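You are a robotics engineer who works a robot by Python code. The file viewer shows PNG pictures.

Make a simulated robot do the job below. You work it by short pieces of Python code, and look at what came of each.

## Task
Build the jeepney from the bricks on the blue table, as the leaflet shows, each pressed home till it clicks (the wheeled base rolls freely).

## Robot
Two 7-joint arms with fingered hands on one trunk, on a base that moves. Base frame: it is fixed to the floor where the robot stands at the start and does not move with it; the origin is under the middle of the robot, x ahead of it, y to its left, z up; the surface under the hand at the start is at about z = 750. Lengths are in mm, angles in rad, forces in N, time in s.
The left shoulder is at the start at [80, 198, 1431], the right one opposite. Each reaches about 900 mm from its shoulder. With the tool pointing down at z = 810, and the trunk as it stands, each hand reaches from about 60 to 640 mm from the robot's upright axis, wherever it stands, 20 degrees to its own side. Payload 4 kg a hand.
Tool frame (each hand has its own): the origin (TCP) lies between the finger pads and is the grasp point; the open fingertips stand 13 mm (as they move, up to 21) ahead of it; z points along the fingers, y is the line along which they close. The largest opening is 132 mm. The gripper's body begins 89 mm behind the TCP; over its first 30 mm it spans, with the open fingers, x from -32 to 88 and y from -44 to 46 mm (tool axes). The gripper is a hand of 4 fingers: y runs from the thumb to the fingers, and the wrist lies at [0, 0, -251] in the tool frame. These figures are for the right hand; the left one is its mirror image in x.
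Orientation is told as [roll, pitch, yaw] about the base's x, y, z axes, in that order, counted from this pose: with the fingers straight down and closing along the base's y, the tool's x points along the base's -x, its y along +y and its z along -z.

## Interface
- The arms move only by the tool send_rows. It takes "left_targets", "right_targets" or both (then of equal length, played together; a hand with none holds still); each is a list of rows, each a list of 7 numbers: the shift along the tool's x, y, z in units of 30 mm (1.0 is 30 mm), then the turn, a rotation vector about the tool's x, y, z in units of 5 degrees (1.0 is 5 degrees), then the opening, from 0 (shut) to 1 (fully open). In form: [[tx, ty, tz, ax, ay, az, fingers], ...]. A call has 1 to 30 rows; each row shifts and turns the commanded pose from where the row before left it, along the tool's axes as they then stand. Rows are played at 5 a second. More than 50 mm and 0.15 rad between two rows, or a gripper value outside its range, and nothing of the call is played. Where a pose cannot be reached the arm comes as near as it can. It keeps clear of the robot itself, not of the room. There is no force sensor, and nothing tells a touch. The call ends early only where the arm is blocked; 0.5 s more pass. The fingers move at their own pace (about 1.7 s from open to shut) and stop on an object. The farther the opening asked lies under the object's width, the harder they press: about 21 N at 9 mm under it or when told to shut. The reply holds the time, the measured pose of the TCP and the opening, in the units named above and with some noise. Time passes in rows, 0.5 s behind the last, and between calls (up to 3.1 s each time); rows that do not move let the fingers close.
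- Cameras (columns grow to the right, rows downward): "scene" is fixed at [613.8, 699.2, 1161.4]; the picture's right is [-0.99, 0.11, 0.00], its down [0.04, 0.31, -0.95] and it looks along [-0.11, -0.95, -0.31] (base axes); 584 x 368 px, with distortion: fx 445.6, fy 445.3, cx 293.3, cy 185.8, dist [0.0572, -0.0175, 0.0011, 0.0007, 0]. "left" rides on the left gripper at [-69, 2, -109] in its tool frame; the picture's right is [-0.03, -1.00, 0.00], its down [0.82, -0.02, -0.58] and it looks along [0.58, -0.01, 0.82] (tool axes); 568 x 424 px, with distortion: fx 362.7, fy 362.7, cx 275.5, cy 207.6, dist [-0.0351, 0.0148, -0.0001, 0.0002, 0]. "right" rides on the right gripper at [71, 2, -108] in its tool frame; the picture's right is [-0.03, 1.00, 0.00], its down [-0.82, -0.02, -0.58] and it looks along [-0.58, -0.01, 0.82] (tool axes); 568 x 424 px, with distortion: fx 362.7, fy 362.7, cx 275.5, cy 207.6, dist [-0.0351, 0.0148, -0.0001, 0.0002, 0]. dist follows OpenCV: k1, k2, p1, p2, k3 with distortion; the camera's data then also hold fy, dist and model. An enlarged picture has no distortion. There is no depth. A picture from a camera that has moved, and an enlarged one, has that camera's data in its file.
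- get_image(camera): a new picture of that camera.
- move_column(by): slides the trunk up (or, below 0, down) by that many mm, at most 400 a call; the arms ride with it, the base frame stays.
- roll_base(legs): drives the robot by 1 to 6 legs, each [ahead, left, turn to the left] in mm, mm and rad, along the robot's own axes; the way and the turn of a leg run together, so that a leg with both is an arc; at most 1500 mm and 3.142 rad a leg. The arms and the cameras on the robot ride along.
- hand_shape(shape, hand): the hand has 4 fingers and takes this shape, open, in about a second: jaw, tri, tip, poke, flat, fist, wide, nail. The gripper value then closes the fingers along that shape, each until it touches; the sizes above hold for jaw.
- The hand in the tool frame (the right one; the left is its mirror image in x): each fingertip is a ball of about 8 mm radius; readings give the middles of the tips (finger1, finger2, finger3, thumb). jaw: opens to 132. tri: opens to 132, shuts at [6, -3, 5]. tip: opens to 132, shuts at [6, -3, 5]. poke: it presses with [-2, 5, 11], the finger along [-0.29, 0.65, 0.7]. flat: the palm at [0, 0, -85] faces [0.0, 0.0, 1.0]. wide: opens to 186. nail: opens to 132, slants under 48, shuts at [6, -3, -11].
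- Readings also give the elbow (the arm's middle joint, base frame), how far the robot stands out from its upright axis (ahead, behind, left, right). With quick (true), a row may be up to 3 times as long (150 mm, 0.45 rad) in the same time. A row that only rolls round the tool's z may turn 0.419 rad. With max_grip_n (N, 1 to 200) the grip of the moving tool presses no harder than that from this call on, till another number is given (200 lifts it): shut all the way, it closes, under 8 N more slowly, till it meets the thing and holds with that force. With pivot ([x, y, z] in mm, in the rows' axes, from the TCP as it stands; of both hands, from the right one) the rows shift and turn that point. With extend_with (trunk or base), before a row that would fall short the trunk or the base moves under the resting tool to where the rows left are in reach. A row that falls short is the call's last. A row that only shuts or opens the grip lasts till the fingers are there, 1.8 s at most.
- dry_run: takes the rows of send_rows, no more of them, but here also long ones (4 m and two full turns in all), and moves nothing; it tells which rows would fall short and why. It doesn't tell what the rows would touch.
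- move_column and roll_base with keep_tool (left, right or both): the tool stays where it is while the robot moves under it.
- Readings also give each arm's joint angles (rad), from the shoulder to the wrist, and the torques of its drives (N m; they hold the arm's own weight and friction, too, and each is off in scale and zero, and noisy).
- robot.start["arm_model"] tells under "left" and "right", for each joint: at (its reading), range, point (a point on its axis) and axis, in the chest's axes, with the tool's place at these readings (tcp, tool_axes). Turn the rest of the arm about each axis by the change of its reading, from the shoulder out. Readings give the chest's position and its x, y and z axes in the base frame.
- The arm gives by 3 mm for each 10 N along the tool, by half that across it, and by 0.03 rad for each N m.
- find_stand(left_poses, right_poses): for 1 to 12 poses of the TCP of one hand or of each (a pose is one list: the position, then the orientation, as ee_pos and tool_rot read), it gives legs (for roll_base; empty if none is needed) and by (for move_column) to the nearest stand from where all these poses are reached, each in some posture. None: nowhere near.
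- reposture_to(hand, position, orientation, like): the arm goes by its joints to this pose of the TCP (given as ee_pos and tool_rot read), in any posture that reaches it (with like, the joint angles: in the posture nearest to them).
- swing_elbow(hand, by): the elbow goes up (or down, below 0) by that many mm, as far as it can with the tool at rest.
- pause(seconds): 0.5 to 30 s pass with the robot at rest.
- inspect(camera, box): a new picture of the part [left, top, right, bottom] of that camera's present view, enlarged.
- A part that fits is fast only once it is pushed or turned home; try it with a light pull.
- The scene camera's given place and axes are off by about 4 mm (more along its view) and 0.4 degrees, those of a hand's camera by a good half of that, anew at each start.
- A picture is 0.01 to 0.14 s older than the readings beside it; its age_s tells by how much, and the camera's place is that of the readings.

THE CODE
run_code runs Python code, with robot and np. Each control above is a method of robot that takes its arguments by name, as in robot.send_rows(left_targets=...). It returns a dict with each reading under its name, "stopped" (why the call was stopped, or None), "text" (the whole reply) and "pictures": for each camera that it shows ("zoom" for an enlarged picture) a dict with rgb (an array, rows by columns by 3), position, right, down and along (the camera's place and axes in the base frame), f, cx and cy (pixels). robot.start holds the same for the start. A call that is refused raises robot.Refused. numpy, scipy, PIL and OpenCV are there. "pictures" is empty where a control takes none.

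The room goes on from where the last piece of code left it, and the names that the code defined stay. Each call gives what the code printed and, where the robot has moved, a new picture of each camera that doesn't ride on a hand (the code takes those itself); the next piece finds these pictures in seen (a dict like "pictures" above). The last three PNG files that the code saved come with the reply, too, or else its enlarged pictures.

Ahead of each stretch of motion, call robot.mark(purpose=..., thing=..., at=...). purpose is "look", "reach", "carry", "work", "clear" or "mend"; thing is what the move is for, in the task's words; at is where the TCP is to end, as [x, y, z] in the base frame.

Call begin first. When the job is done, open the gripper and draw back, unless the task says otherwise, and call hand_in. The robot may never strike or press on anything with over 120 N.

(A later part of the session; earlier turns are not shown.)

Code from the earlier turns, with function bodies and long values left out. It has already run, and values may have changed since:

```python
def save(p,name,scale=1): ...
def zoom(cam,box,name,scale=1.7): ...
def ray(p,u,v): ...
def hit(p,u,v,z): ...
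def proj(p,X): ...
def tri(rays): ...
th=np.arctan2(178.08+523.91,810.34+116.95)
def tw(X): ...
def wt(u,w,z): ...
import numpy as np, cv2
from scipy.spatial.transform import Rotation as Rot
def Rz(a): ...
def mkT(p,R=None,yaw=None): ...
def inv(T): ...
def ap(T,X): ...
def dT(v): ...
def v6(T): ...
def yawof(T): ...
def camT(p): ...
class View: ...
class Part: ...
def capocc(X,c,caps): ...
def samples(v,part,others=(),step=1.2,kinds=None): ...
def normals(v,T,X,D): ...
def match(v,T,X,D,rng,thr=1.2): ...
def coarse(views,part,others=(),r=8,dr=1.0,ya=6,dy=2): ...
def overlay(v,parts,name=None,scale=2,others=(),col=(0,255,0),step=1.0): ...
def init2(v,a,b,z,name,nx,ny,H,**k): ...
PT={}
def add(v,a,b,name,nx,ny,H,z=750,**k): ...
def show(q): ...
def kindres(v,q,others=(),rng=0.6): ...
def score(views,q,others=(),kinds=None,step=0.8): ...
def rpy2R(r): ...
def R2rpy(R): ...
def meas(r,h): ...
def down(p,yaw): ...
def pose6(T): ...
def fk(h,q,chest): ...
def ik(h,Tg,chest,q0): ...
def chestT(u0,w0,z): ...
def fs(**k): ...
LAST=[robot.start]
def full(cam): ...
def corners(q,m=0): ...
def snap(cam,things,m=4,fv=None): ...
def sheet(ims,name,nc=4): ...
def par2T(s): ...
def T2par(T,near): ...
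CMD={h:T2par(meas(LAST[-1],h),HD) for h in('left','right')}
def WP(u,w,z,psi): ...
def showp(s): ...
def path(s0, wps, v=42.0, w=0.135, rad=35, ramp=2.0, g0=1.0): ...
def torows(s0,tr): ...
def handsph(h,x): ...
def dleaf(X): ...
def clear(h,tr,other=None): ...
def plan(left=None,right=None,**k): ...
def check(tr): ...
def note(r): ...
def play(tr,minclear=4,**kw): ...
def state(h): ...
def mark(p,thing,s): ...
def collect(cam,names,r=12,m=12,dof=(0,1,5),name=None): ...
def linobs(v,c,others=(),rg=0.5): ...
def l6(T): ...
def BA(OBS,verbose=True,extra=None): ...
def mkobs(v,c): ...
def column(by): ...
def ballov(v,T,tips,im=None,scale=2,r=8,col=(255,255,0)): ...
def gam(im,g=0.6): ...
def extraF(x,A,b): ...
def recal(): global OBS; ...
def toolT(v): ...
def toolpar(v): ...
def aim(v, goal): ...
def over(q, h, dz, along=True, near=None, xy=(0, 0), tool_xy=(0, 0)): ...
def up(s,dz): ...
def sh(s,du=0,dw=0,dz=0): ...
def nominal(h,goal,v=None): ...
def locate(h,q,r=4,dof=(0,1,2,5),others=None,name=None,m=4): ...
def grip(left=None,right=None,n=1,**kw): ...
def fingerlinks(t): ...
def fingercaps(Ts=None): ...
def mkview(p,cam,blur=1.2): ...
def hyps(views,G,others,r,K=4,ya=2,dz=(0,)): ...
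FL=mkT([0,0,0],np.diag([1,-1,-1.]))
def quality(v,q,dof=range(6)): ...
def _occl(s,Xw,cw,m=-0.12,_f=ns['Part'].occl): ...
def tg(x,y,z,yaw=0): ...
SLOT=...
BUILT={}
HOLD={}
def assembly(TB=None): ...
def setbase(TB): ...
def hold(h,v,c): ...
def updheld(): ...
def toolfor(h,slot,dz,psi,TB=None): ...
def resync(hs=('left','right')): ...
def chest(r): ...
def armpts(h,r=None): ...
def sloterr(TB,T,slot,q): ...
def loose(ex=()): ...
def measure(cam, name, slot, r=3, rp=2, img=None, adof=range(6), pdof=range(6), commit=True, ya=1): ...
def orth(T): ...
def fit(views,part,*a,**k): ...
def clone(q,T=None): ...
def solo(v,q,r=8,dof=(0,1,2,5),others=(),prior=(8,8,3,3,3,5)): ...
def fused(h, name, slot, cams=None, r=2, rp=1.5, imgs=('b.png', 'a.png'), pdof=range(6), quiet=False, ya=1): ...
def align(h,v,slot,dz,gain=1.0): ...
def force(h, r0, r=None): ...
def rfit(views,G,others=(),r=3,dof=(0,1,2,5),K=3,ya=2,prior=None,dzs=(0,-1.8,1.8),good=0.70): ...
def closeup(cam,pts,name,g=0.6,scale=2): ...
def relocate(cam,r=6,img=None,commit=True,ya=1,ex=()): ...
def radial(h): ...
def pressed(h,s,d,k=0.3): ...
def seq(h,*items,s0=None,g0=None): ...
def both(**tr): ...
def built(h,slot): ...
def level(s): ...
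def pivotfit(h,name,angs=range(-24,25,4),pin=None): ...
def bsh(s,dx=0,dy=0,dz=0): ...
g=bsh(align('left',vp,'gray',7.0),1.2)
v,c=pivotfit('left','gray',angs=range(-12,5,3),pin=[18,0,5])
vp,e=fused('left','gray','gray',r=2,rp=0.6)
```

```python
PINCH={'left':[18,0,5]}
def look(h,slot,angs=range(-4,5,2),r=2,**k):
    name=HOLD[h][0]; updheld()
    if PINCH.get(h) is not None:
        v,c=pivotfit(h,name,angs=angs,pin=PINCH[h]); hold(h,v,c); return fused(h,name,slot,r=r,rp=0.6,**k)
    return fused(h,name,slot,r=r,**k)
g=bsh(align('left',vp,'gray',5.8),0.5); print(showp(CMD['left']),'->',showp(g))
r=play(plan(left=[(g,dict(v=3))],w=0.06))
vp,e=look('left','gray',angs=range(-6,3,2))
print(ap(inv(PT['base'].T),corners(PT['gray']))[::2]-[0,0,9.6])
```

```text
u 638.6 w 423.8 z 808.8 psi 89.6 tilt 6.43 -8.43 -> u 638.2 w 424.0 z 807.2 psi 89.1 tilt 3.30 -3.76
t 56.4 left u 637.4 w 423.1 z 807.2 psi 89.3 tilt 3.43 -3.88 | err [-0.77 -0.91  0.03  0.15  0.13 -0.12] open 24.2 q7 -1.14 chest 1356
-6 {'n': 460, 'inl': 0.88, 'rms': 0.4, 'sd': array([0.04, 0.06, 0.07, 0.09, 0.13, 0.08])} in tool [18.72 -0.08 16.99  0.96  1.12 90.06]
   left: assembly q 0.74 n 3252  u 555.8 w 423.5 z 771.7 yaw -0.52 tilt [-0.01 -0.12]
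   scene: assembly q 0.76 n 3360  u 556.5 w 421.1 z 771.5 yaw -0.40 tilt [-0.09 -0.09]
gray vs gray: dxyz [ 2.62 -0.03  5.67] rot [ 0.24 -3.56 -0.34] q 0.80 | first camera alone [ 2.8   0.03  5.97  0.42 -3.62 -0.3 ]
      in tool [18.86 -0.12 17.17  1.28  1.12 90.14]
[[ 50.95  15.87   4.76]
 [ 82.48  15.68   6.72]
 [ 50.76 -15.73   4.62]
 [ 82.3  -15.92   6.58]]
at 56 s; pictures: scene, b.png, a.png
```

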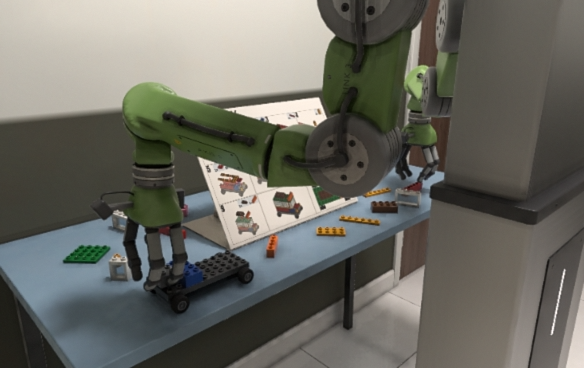

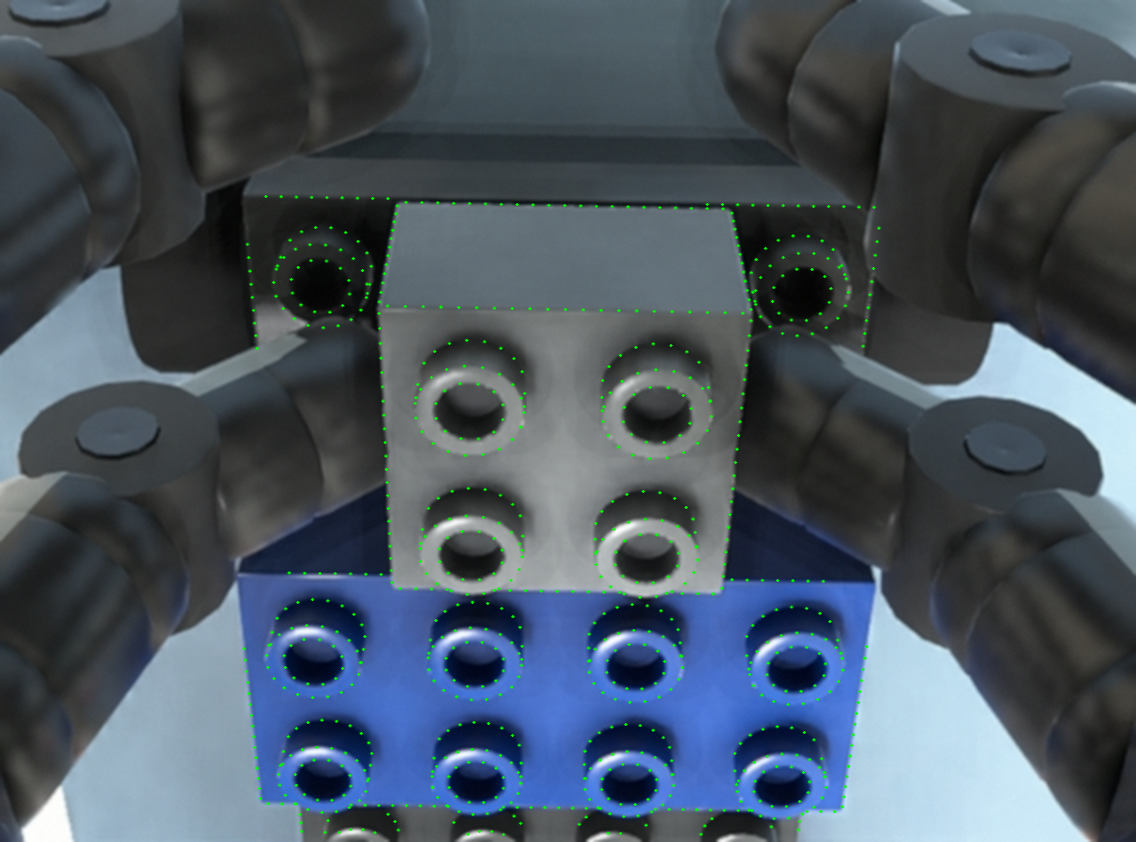

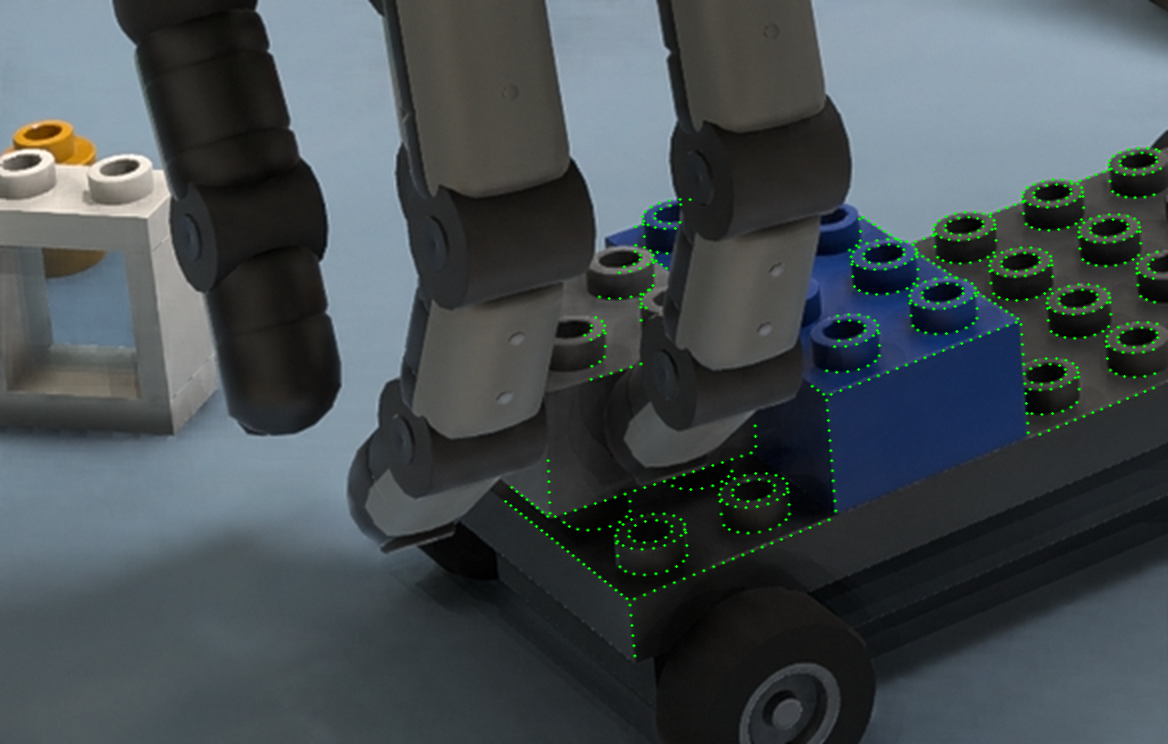

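```python
HOLD['left']=('gray',mkT([18.6,-0.1,17.3],yaw=np.pi/2)@FL)
g=bsh(align('left',vp,'gray',7.0),0.8); print(showp(CMD['left']),'->',showp(g))
r=play(plan(left=[(up(CMD['left'],1.8),dict(v=2,r=0)),(g,dict(v=3))],w=0.06))
vp,e=look('left','gray',angs=range(-2,3,2),imgs=(None,None))
r=robot.pause(seconds=0.8); note(r)
vp,e=look('left','gray',angs=range(0,1),imgs=('b.png',None))
```

```text
u 638.2 w 424.0 z 807.2 psi 89.1 tilt 3.30 -3.76 -> u 637.7 w 423.8 z 807.0 psi 89.3 tilt 0.00 0.13
t 57.5 left u 636.9 w 422.7 z 805.4 psi 89.3 tilt 0.09 -0.22 | err [-0.85 -1.16 -1.63 -0.01  0.09 -0.35] open 24.2 q7 -1.24 chest 1356
-2 {'n': 460, 'inl': 0.88, 'rms': 0.4, 'sd': array([0.04, 0.06, 0.07, 0.09, 0.13, 0.08])} in tool [18.62 -0.06 16.96  0.61  0.89 90.16]
   left: assembly q 0.74 n 3438  u 555.7 w 422.8 z 772.0 yaw -0.51 tilt [-0.11 -0.29]
   scene: assembly q 0.76 n 3461  u 556.5 w 421.0 z 771.5 yaw -0.37 tilt [-0.17 -0.11]
gray vs gray: dxyz [0.28 0.65 7.09] rot [-0.13  1.01 -0.22] q 0.81 | first camera alone [ 0.42  0.73  7.3   0.14  0.96 -0.25]
      in tool [18.61 -0.12 17.02  0.9   0.73 90.12]
0 {'n': 460, 'inl': 0.88, 'rms': 0.4, 'sd': array([0.04, 0.06, 0.07, 0.09, 0.13, 0.08])} in tool [18.63 -0.04 16.96  0.62  0.97 90.17]
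   left: assembly q 0.74 n 3441  u 555.6 w 422.7 z 771.8 yaw -0.51 tilt [-0.1  -0.34]
   scene: assembly q 0.77 n 3461  u 556.6 w 420.9 z 771.6 yaw -0.38 tilt [-0.14 -0.1 ]
gray vs gray: dxyz [0.43 0.44 6.71] rot [-0.22  1.16 -0.08] q 0.80 | first camera alone [ 0.77  0.55  7.11  0.14  0.95 -0.24]
      in tool [18.82 -0.15 17.19  1.1   0.76 89.98]
at 58 s; pictures: scene, b.png
```

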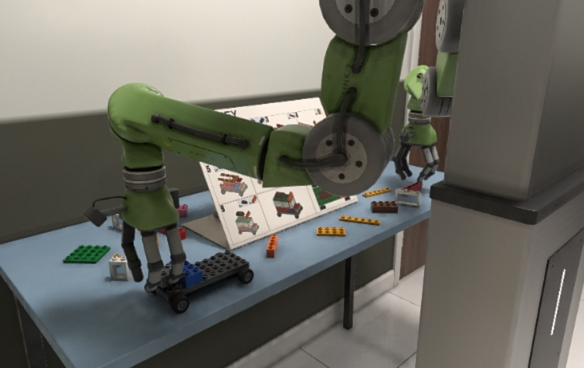

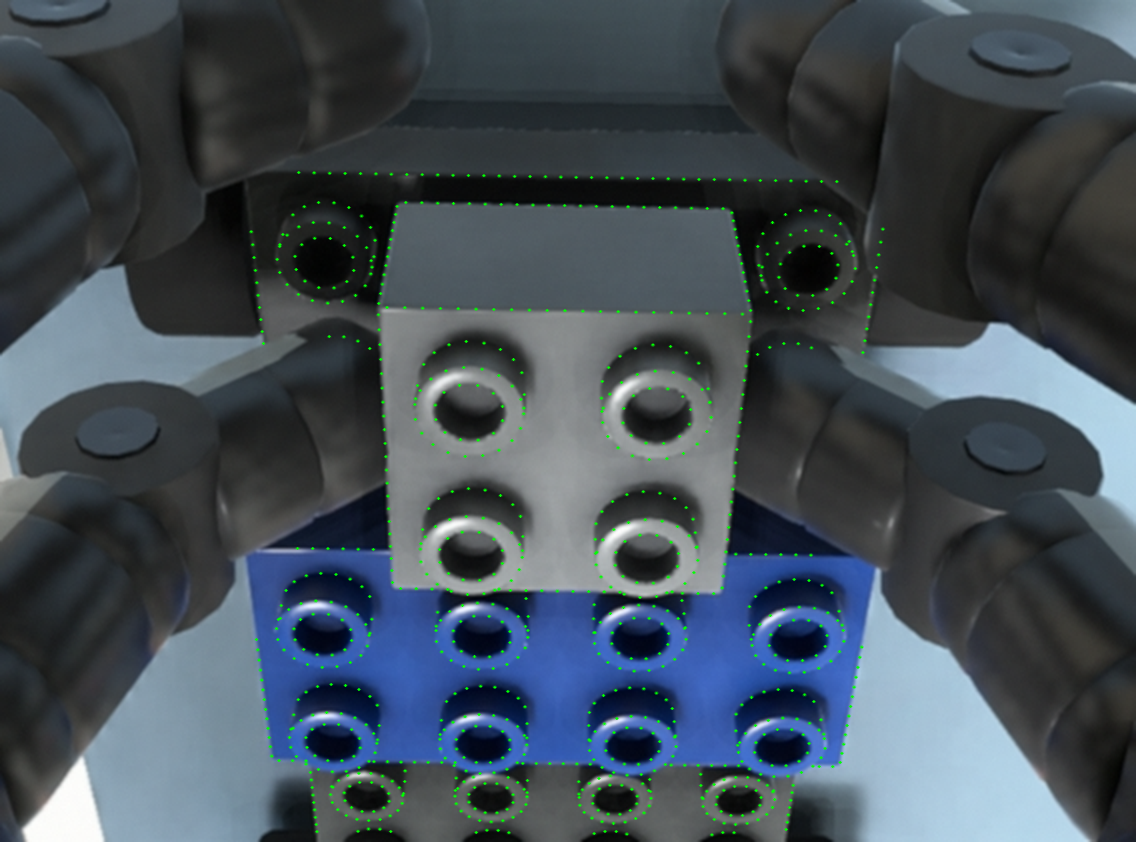

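```python
R_0=LAST[-1]
g=align('left',vp,'gray',5.0,0.8); g0=up(g,-5.0)
mark('work','grey 2x2 brick (press home)',g0)
r=play(plan(left=[(g,dict(v=2,r=0)),(pressed('left',up(g0,3.4),4.5),dict(v=2))])); print('F',force('left',R_0),r['left_fingertips'])
vp,e=look('left','gray',angs=range(-2,3,2),imgs=('b.png','a.png'))
```

```text
t 59.6 left u 636.6 w 423.6 z 802.1 psi 89.3 tilt 0.42 -0.76 | err [ 0.3   0.54  2.51 -0.15 -0.29 -0.25] open 24.2 q7 -1.21 chest 1356
F [-0.52  3.16  4.9 ] [[-18.0, 19.0, 4.6], [18.5, 20.6, 4.5], [18.9, -21.0, 4.8], [-18.1, -19.1, 5.0]]
-2 {'n': 459, 'inl': 0.89, 'rms': 0.38, 'sd': array([0.04, 0.06, 0.07, 0.08, 0.12, 0.08])} in tool [18.54 -0.11 16.26  0.67  0.67 90.12]
   left: assembly q 0.74 n 3340  u 556.4 w 423.4 z 771.7 yaw -0.66 tilt [ 0.   -0.15]
   scene: assembly q 0.76 n 3383  u 555.6 w 421.1 z 771.5 yaw -0.52 tilt [-0.14 -0.08]
gray vs gray: dxyz [ 0.29 -0.04  3.18] rot [-0.5   0.39  0.12] q 0.82 | first camera alone [ 0.58  0.05  3.51 -0.18  0.2  -0.05]
      in tool [18.69 -0.19 16.44  1.09  0.53 89.93]
at 60 s; pictures: scene, b.png, a.png
```

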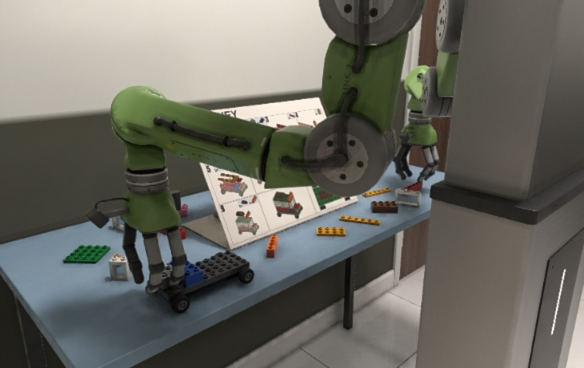

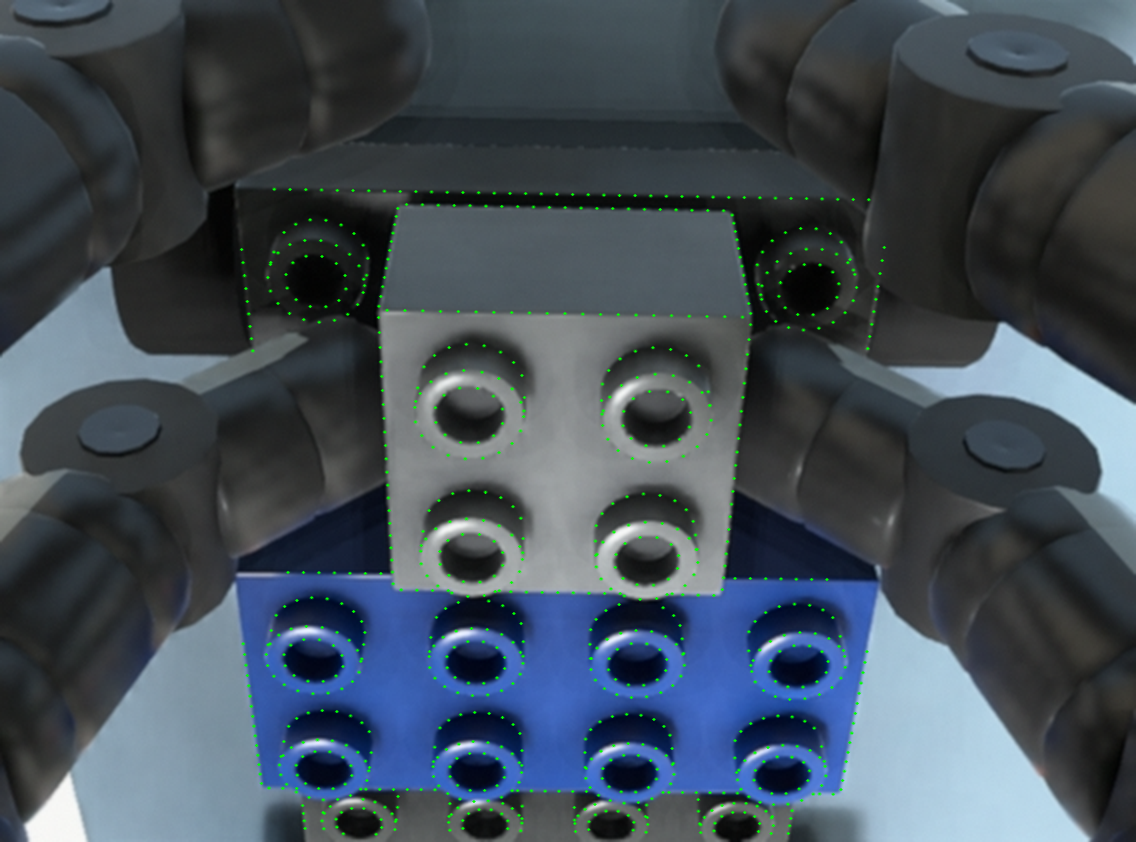

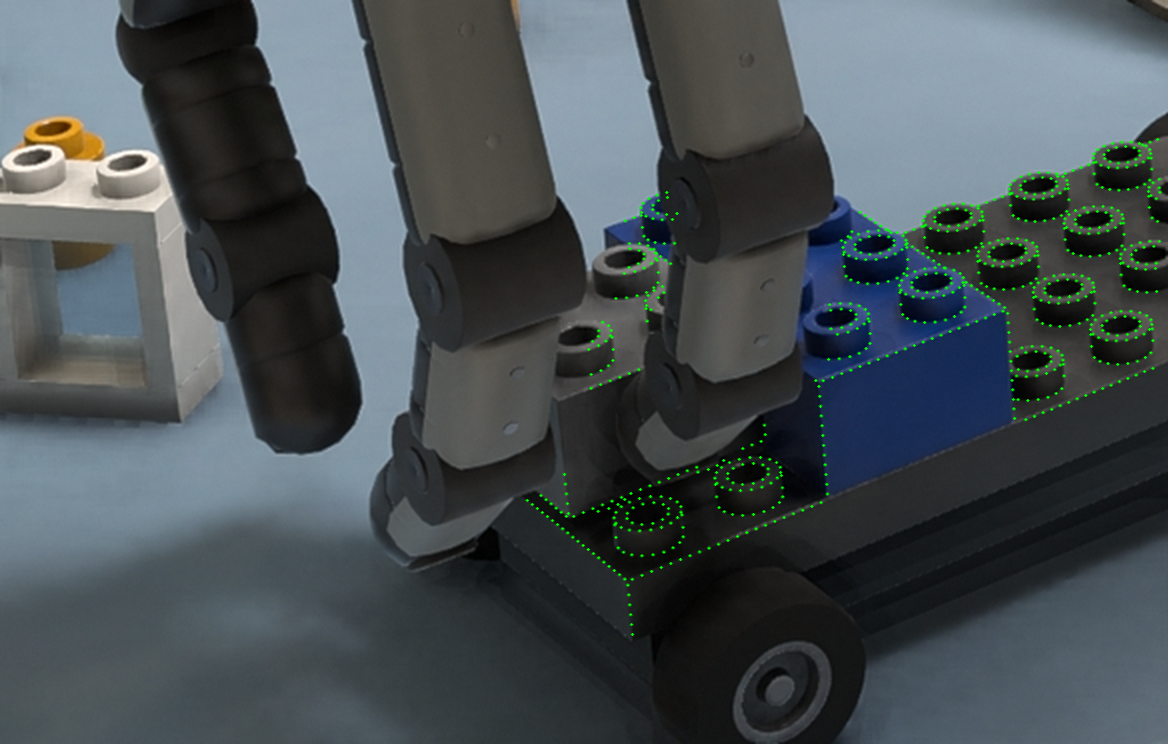

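```python
a=bsh(up(g0,10.5),-1.3)
r=play(both(left=seq('left',('move',[(up(g0,2.8),dict(v=4))]),('grip',38,2),('move',[(a,dict(v=5))]),('grip',14,1))))
HOLD['left']=('gray',mkT([17.0,-0.1,24.0],yaw=np.pi/2)@FL); R_0=LAST[-1]; print(r['left_fingertips'])
vp,e=look('left','gray',angs=range(0,1),imgs=(None,None))
r=play(plan(left=[(pressed('left',a,14,0.12),dict(v=3.5))])); print('F',force('left',R_0),r['left_fingertips'])
HOLD['left']=('gray',mkT([0,0,-1.5])@HOLD['left'][1])
vp,e=look('left','gray',angs=range(0,1),r=3,imgs=('b.png','a.png'))
```

```text
t 67.1 left u 635.8 w 424.0 z 810.0 psi 89.2 tilt 0.60 -0.62 | err [ 0.2  -0.27 -1.19 -0.2  -0.1  -0.12] open 20.1 q7 -1.22 chest 1355
[[-18.3, 2.5, -1.6], [17.8, 21.0, 5.7], [18.9, -21.0, 4.8], [-18.3, -8.7, 0.5]]
0 {'n': 394, 'inl': 0.37, 'rms': 0.63, 'sd': array([0.15, 0.23, 0.28, 0.3 , 0.43, 0.19])} in tool [17.77 -1.41 22.83  0.35 -2.9  89.6 ]
   left: assembly q 0.42 n 3006  u 554.7 w 422.8 z 772.5 yaw -1.01 tilt [-0.03 -0.17]
   scene: assembly q 0.74 n 3552  u 553.3 w 421.3 z 771.6 yaw -0.84 tilt [-0.08 -0.09]
gray vs gray: dxyz [ 0.11 -1.62  3.24] rot [-2.44 -3.07  0.79] q 0.30 | first camera alone [ 0.09 -1.55  3.17 -2.18 -3.05  0.85]
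      in tool [18.54 -1.82 24.32  0.26 -3.71 89.55]
t 68.8 left u 635.8 w 423.0 z 802.1 psi 89.2 tilt 0.30 -0.70 | err [ 0.84  0.19  4.91 -0.21 -0.4  -0.19] open 20.2 q7 -1.20 chest 1357
F [-1.15  0.72 13.38] [[-18.3, 2.5, -1.6], [17.8, 21.0, 5.7], [17.9, -19.4, 5.5], [-18.3, -8.7, 0.5]]
0 {'n': 407, 'inl': 0.48, 'rms': 0.51, 'sd': array([0.09, 0.17, 0.2 , 0.16, 0.3 , 0.17])} in tool [22.92 -1.96 26.32 -2.16 -5.12 88.88]
   left: assembly q 0.71 n 2828  u 551.7 w 424.5 z 771.9 yaw -1.00 tilt [ 0.05 -0.27]
   scene: assembly q 0.74 n 3604  u 552.3 w 421.3 z 771.5 yaw -0.81 tilt [-0.11 -0.1 ]
gray vs gray: dxyz [-3.1  -1.38 -7.47] rot [-2.23 -5.35  1.44] q 0.38 | first camera alone [-3.22 -1.32 -7.67 -1.91 -5.34  1.29]
      in tool [23.56 -2.19 27.49 -2.25 -5.36 88.87]
at 76 s; pictures: scene, b.png, a.png
```

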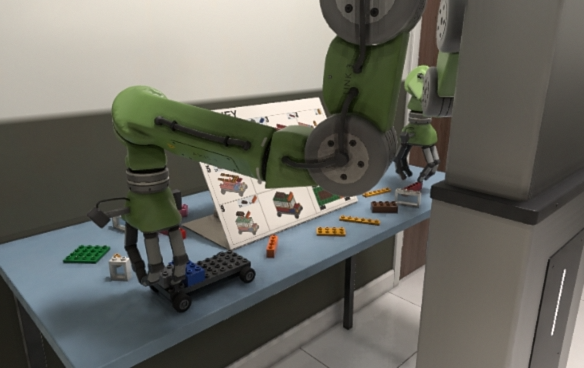

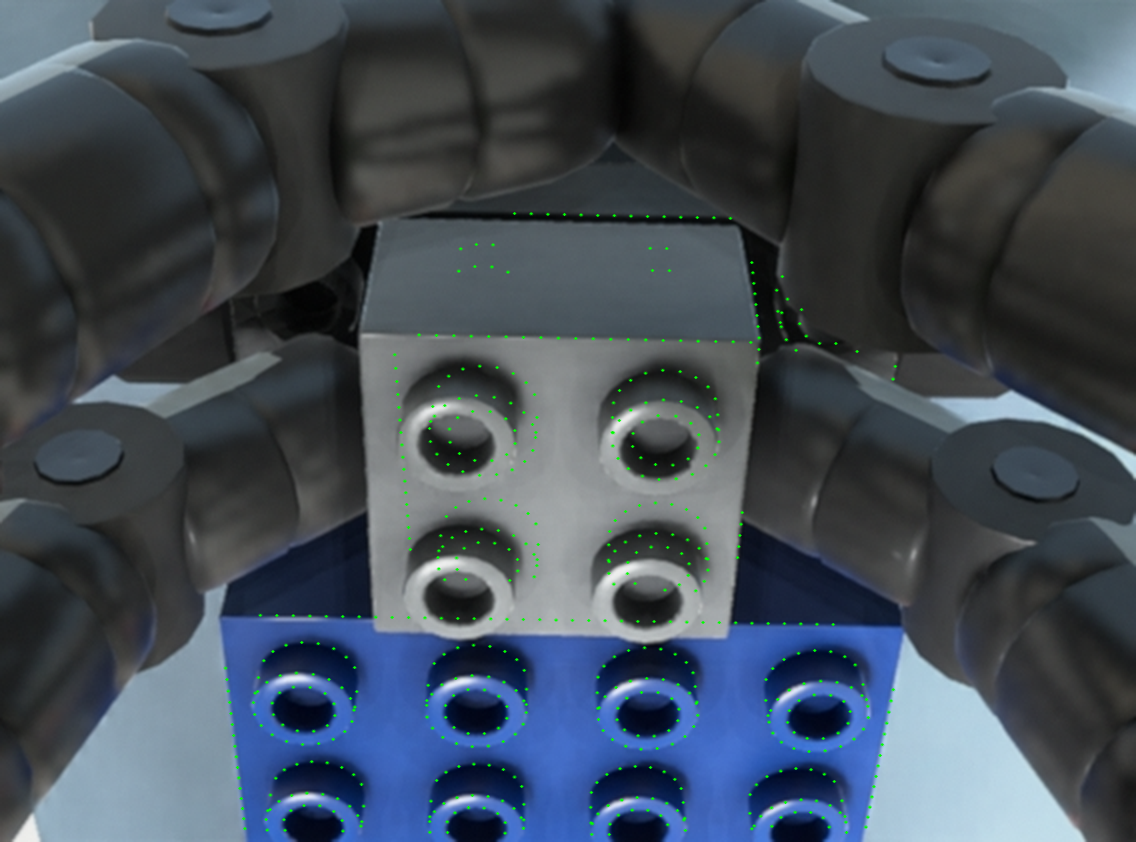

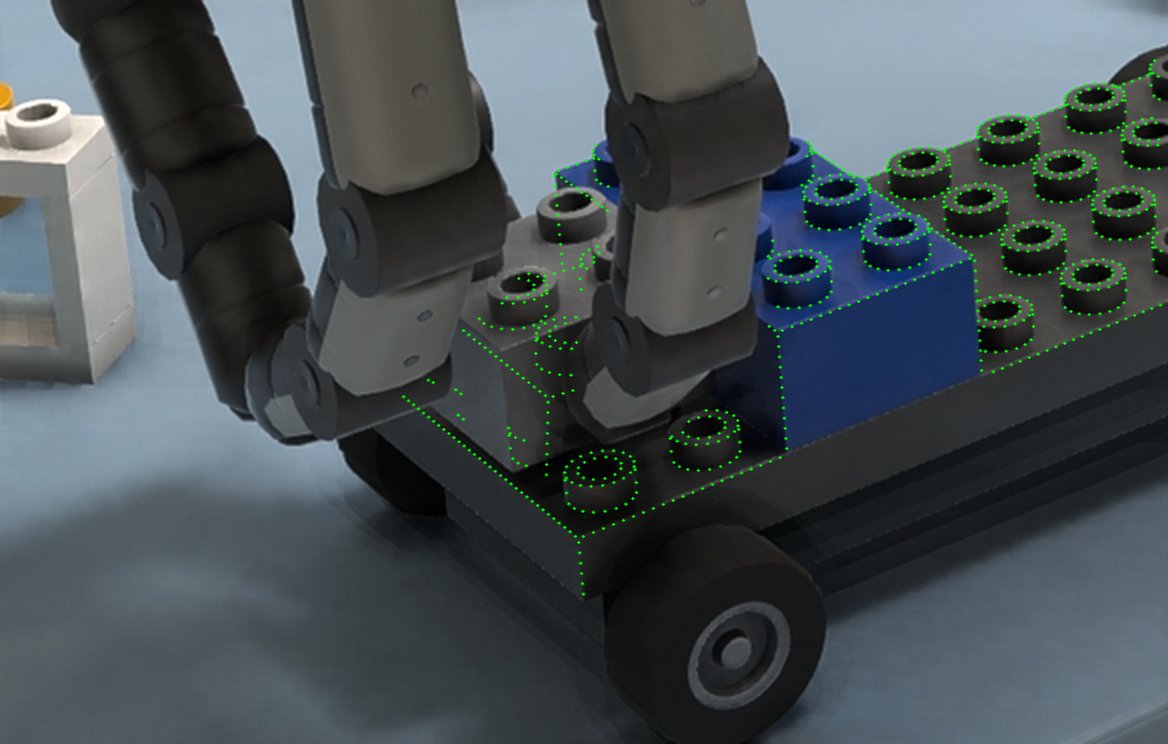

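```python
def seat(cams,name,slot,r=4,imgs=('b.png','a.png'),dzs=(0,1,2,3,4.2),quiet=True):
    # height and tilt of a part that stands on its studs
    q=PT[name]; V=[];VP=[]; k=np.round((yawof(inv(PT['base'].T)@q.T)-yawof(SLOT[slot]))/(np.pi/2)); S=SLOT[slot]@mkT([0,0,0],yaw=k*np.pi/2)
    was=BUILT.pop(name,None)
    for i,cam in enumerate(cams):
        q.T=PT['base'].T@S@mkT([0,0,1.5]); fv=full(cam); G=assembly()
        va=snap(cam,G+[q],m=4,fv=fv); vp=snap(cam,[q],m=14 if cam!='scene' else 18,fv=fv)
        H,s=rfit([va],G,loose(),r=r if i==0 else 5,dof=(0,1,2,5),K=3,ya=1,prior=[8,8,3,3,3,5])
        s=fit([va,vp],H[0],loose([name])+[clone(q,H[0].T@S@mkT([0,0,1.5]))],dof=range(6),rngs=(0.6,0.5,0.4,0.3),group=H[1:],prior=[5,5,5,.3,.3,2])
        print('   %s: assembly q %.2f n %d  u %.1f w %.1f z %.1f yaw %.2f tilt'%(cam,s['inl'],s['n'],*tw(H[0].T[:3,3]),np.degrees(yawof(H[0].T)-th)),np.degrees(l6(mkT([0,0,0],yaw=-yawof(H[0].T))@H[0].T)[3:5]))
        if i==0: setbase(H[0].T)
        else:
            for x in(va,vp): x.T=orth(PT['base'].T@inv(H[0].T)@x.T)
        V+=[vp]; VP.append(vp)
    A=assembly(); best=None
    for dz in dzs:
        c=clone(q,PT['base'].T@S@mkT([0,0,dz]))
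        try:
            fit(V,c,loose()+A,dof=(2,3,4),rngs=(0.8,0.6,0.5),prior=[1,1,5,2,2,2])
            s=fit(V,c,loose()+A,dof=[d for d in range(6) if not(q.rnd and d==5)],rngs=(0.5,0.4,0.3),prior=[1,1,5,2,2,2])
        except Exception as ex: continue
        if best is None or s['inl']>best[1]['inl']: best=(c,s)
    c,s=best; e=sloterr(PT['base'].T,c.T,slot,q); q.T=orth(c.T); gp=(ap(inv(PT['base'].T@S),corners(c))[::2,2])
    print('%s in %s: dxyz'%(name,slot),e[:3],'rot',e[3:],'q %.2f'%s['inl'],'corner gaps',gp)
    h=cams[0]
    if h!='scene': print('      in tool',v6(inv(toolT(VP[0]))@c.T@FL))
    if h in HOLD and HOLD[h][0]==name: HOLD[h]=(name,orth(inv(toolT(VP[0]))@c.T))
    for x,n in zip(VP,imgs):
        if n: overlay(x,A+[c],n,others=loose([name]),step=1.5)
    if was is not None: BUILT[name]=was; setbase(PT['base'].T)
    return VP[0],e
vp,e=seat(['left','scene'],'gray','gray')
```

```text
left: assembly q 0.75 n 2970  u 551.7 w 424.5 z 772.0 yaw -1.00 tilt [ 0.08 -0.28]
   scene: assembly q 0.75 n 3328  u 552.3 w 421.3 z 771.6 yaw -0.83 tilt [-0.08 -0.08]
gray in gray: dxyz [ 0.54 -0.64  3.1 ] rot [-0.42  0.84 -0.02] q 0.51 corner gaps [3.22 2.75 3.45 2.98]
      in tool [19.79 -1.53 16.87  1.15  0.94 90.39]
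at 82 s; pictures: b.png, a.png
```

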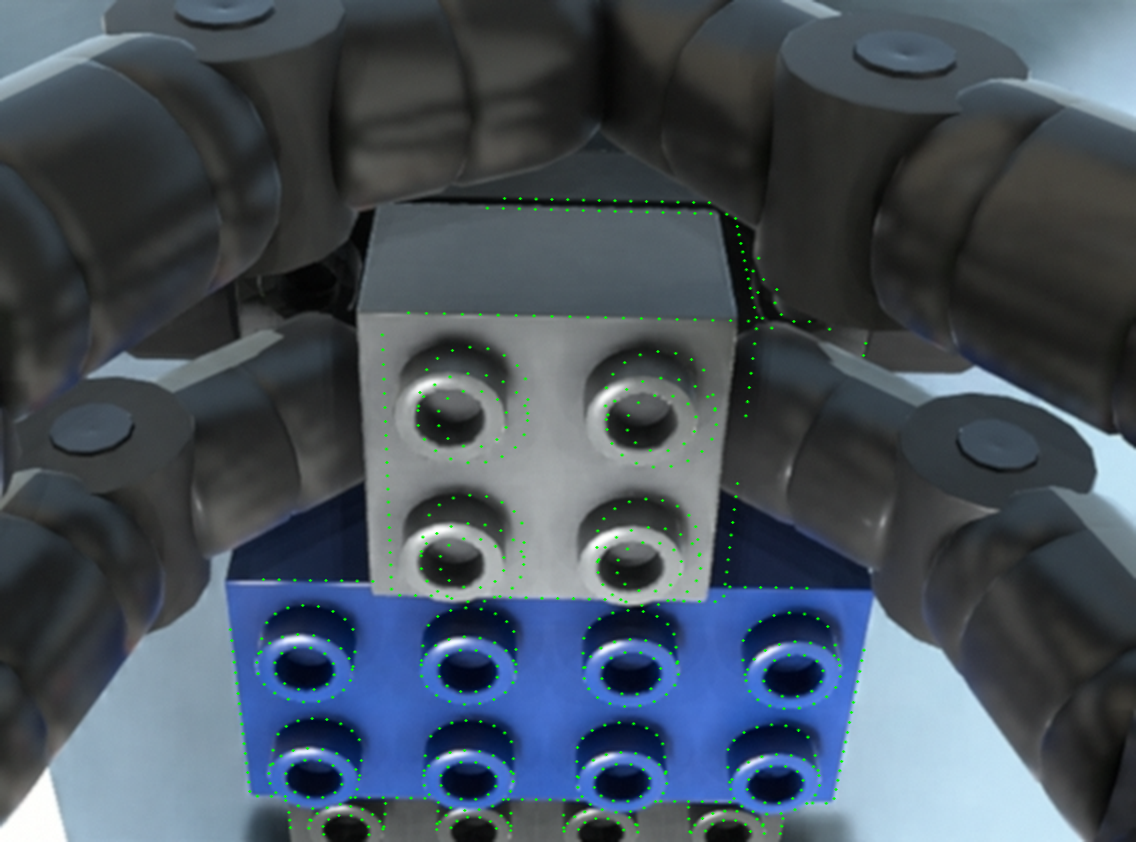

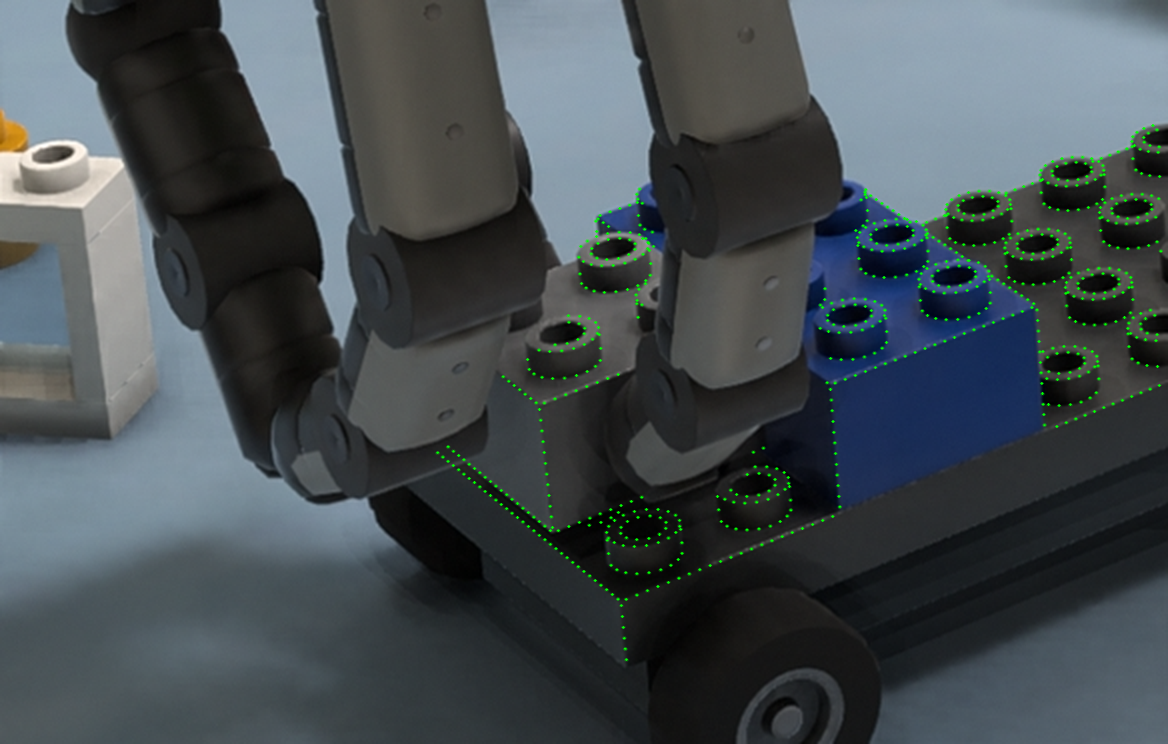

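```python
PT['gray'].T=PT['base'].T@SLOT['gray']@mkT([0.5,1.3,4.0],yaw=np.round((yawof(inv(PT['base'].T)@PT['gray'].T))/(np.pi/2))*np.pi/2)
vp,e=fused('left','gray','gray',r=2,rp=1.5,imgs=(None,None))
cur=CMD['left'].copy(); un=np.r_[a[:2],cur[2]+6.0,a[3:]]; inz=HOLD['left'][1][2,3]; hi=up(un,26.3-inz); print(showp(cur),showp(un),showp(hi))
mark('mend','grey 2x2 brick (grip it higher)',hi)
r=play(both(left=seq('left',('move',[(un,dict(v=4))]),('grip',40,2),('wait',1),('move',[(hi,dict(v=5))])))); print(r['left_fingertips'])
del HOLD['left']
vp,e=fused('left','gray','gray',r=4,rp=3,imgs=('b.png','a.png')); print(v6(inv(toolT(vp))@PT['gray'].T@FL))
```

```text
left: assembly q 0.76 n 3039  u 551.8 w 424.5 z 772.0 yaw -0.99 tilt [ 0.08 -0.29]
   scene: assembly q 0.75 n 3481  u 552.4 w 421.2 z 771.6 yaw -0.81 tilt [-0.09 -0.11]
gray vs gray: dxyz [1.59 1.09 4.24] rot [-0.74  0.38  0.14] q 0.82 | first camera alone [ 1.76  1.16  4.45 -0.51  0.29  0.11]
      in tool [18.67  0.19 15.68  1.03  0.32 90.22]
u 634.9 w 422.8 z 797.2 psi 89.4 tilt 0.70 -0.51 u 635.6 w 424.3 z 803.2 psi 89.4 tilt 0.70 -0.51 u 635.6 w 424.3 z 813.8 psi 89.4 tilt 0.70 -0.51
t 91.9 left u 635.0 w 423.4 z 814.2 psi 89.3 tilt 0.54 -0.74 | err [-0.68 -0.93  0.39 -0.15 -0.16 -0.23] open 39.5 q7 -1.23 chest 1356
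[[-18.0, 28.1, 5.0], [18.0, 28.1, 4.6], [17.9, -28.7, 5.4], [-18.3, -28.5, 5.7]]
   left: assembly q 0.72 n 3800  u 553.7 w 423.6 z 771.5 yaw -0.99 tilt [ 0.08 -0.35]
   scene: assembly q 0.76 n 3445  u 553.2 w 421.3 z 771.6 yaw -0.81 tilt [-0.12 -0.1 ]
gray vs gray: dxyz [1.62 1.17 4.34] rot [-0.47  0.27  0.18] q 0.81 | first camera alone [ 1.6   1.18  4.33 -0.41  0.26  0.23]
[18.79  0.76 26.21  1.16  0.38 90.18]
at 92 s; pictures: scene, b.png, a.png
```

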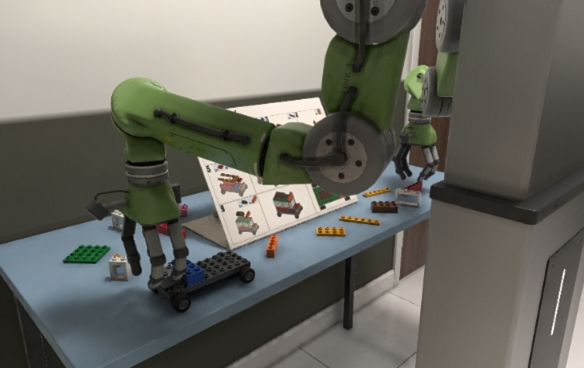

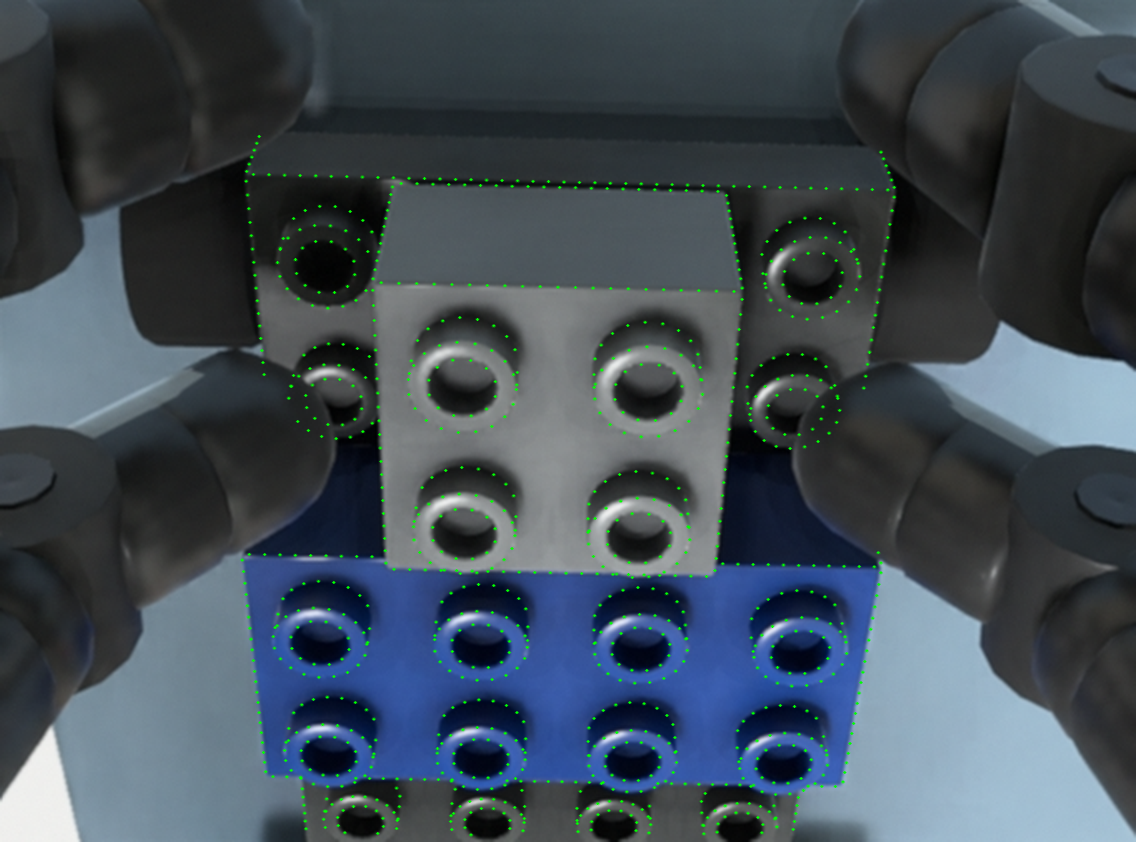

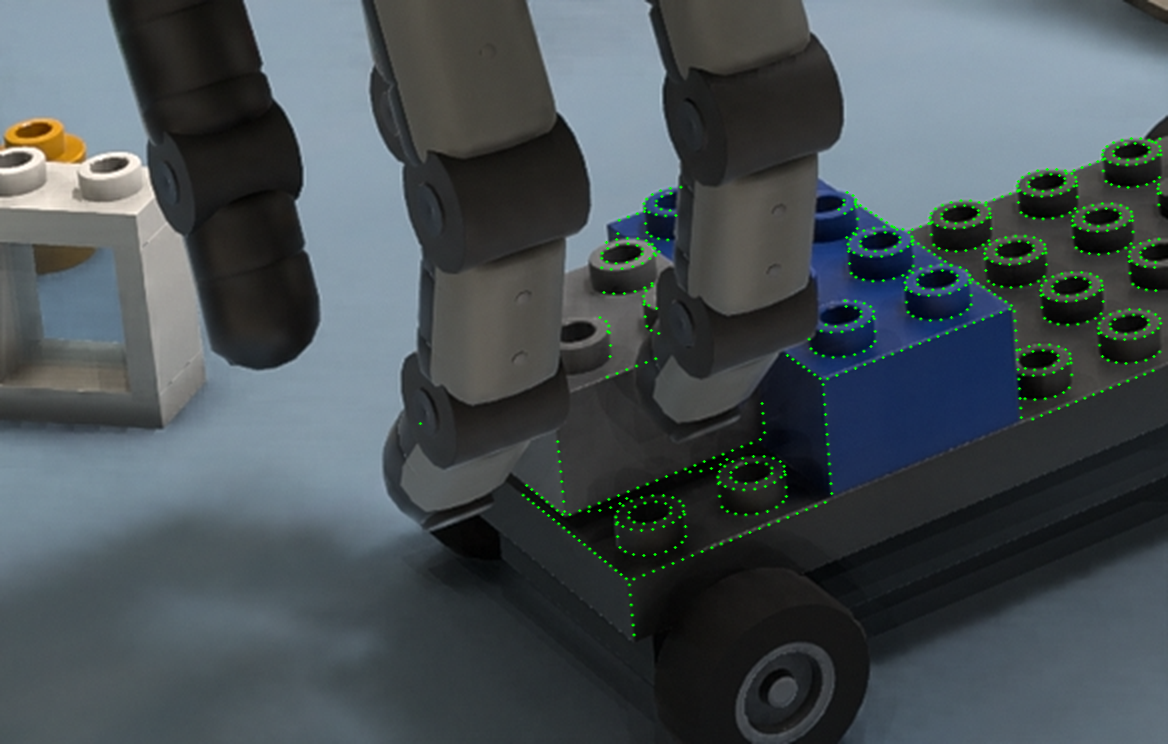

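```python
hold('left',vp,PT['gray'])
r=grip(left=22,n=2); print(r['left_fingertips'])
vp,e=look('left','gray',angs=range(-2,3,2),imgs=(None,None))
g=bsh(align('left',vp,'gray',5.8,0.6),0.3); print(showp(CMD['left']),'->',showp(g))
r=play(plan(left=[(up(CMD['left'],2.0),dict(v=2,r=0)),(g,dict(v=2))],w=0.06)); print(r['left_fingertips'])
vp,e=look('left','gray',angs=range(-2,3,2),imgs=('b.png','a.png'))
```

```text
t 93.4 left u 634.5 w 424.4 z 814.2 psi 89.3 tilt 0.54 -0.74 | err [-1.18  0.07  0.39 -0.15 -0.16 -0.23] open 21.6 q7 -1.24 chest 1356
[[-17.8, 17.9, 5.1], [18.1, 21.2, 6.3], [18.7, -20.8, 6.3], [-18.1, -18.5, 5.1]]
0 {'n': 465, 'inl': 0.78, 'rms': 0.45, 'sd': array([0.05, 0.08, 0.1 , 0.1 , 0.16, 0.1 ])} in tool [19.24  0.17 27.57  0.54  1.22 90.43]
   left: assembly q 0.73 n 3365  u 552.2 w 424.2 z 772.1 yaw -1.06 tilt [ 0.02 -0.19]
   scene: assembly q 0.77 n 3540  u 553.1 w 421.3 z 771.6 yaw -0.81 tilt [-0.11 -0.11]
gray vs gray: dxyz [1.48 0.48 4.19] rot [ 0.41  0.53 -0.11] q 0.75 | first camera alone [ 1.28  0.48  3.95  0.44  0.56 -0.06]
      in tool [19.04  0.2  27.32  0.62  1.29 90.49]
u 635.6 w 424.3 z 813.8 psi 89.4 tilt 0.70 -0.51 -> u 634.2 w 424.5 z 815.6 psi 89.5 tilt 0.69 -0.91
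t 94.6 left u 632.5 w 423.8 z 815.2 psi 89.3 tilt 0.59 -0.70 | err [-1.67 -0.74 -0.38 -0.26 -0.1   0.21] open 21.8 q7 -1.24 chest 1356
[[-17.6, 19.5, 5.4], [18.2, 18.7, 5.5], [18.1, -20.3, 5.9], [-17.5, -19.0, 5.1]]
2 {'n': 453, 'inl': 0.81, 'rms': 0.45, 'sd': array([0.06, 0.08, 0.1 , 0.1 , 0.16, 0.11])} in tool [19.14 -0.14 28.55  0.63  0.59 90.58]
   left: assembly q 0.74 n 3338  u 551.5 w 423.1 z 771.6 yaw -0.97 tilt [-0.02 -0.25]
   scene: assembly q 0.77 n 3517  u 551.6 w 421.2 z 771.6 yaw -0.80 tilt [-0.1 -0.1]
gray vs gray: dxyz [1.57 0.37 4.28] rot [-0.07  0.21 -0.15] q 0.73 | first camera alone [ 1.26  0.35  3.91 -0.05  0.28 -0.09]
      in tool [18.86 -0.15 28.19  0.79  0.61 90.52]
at 95 s; pictures: scene, b.png, a.png
```

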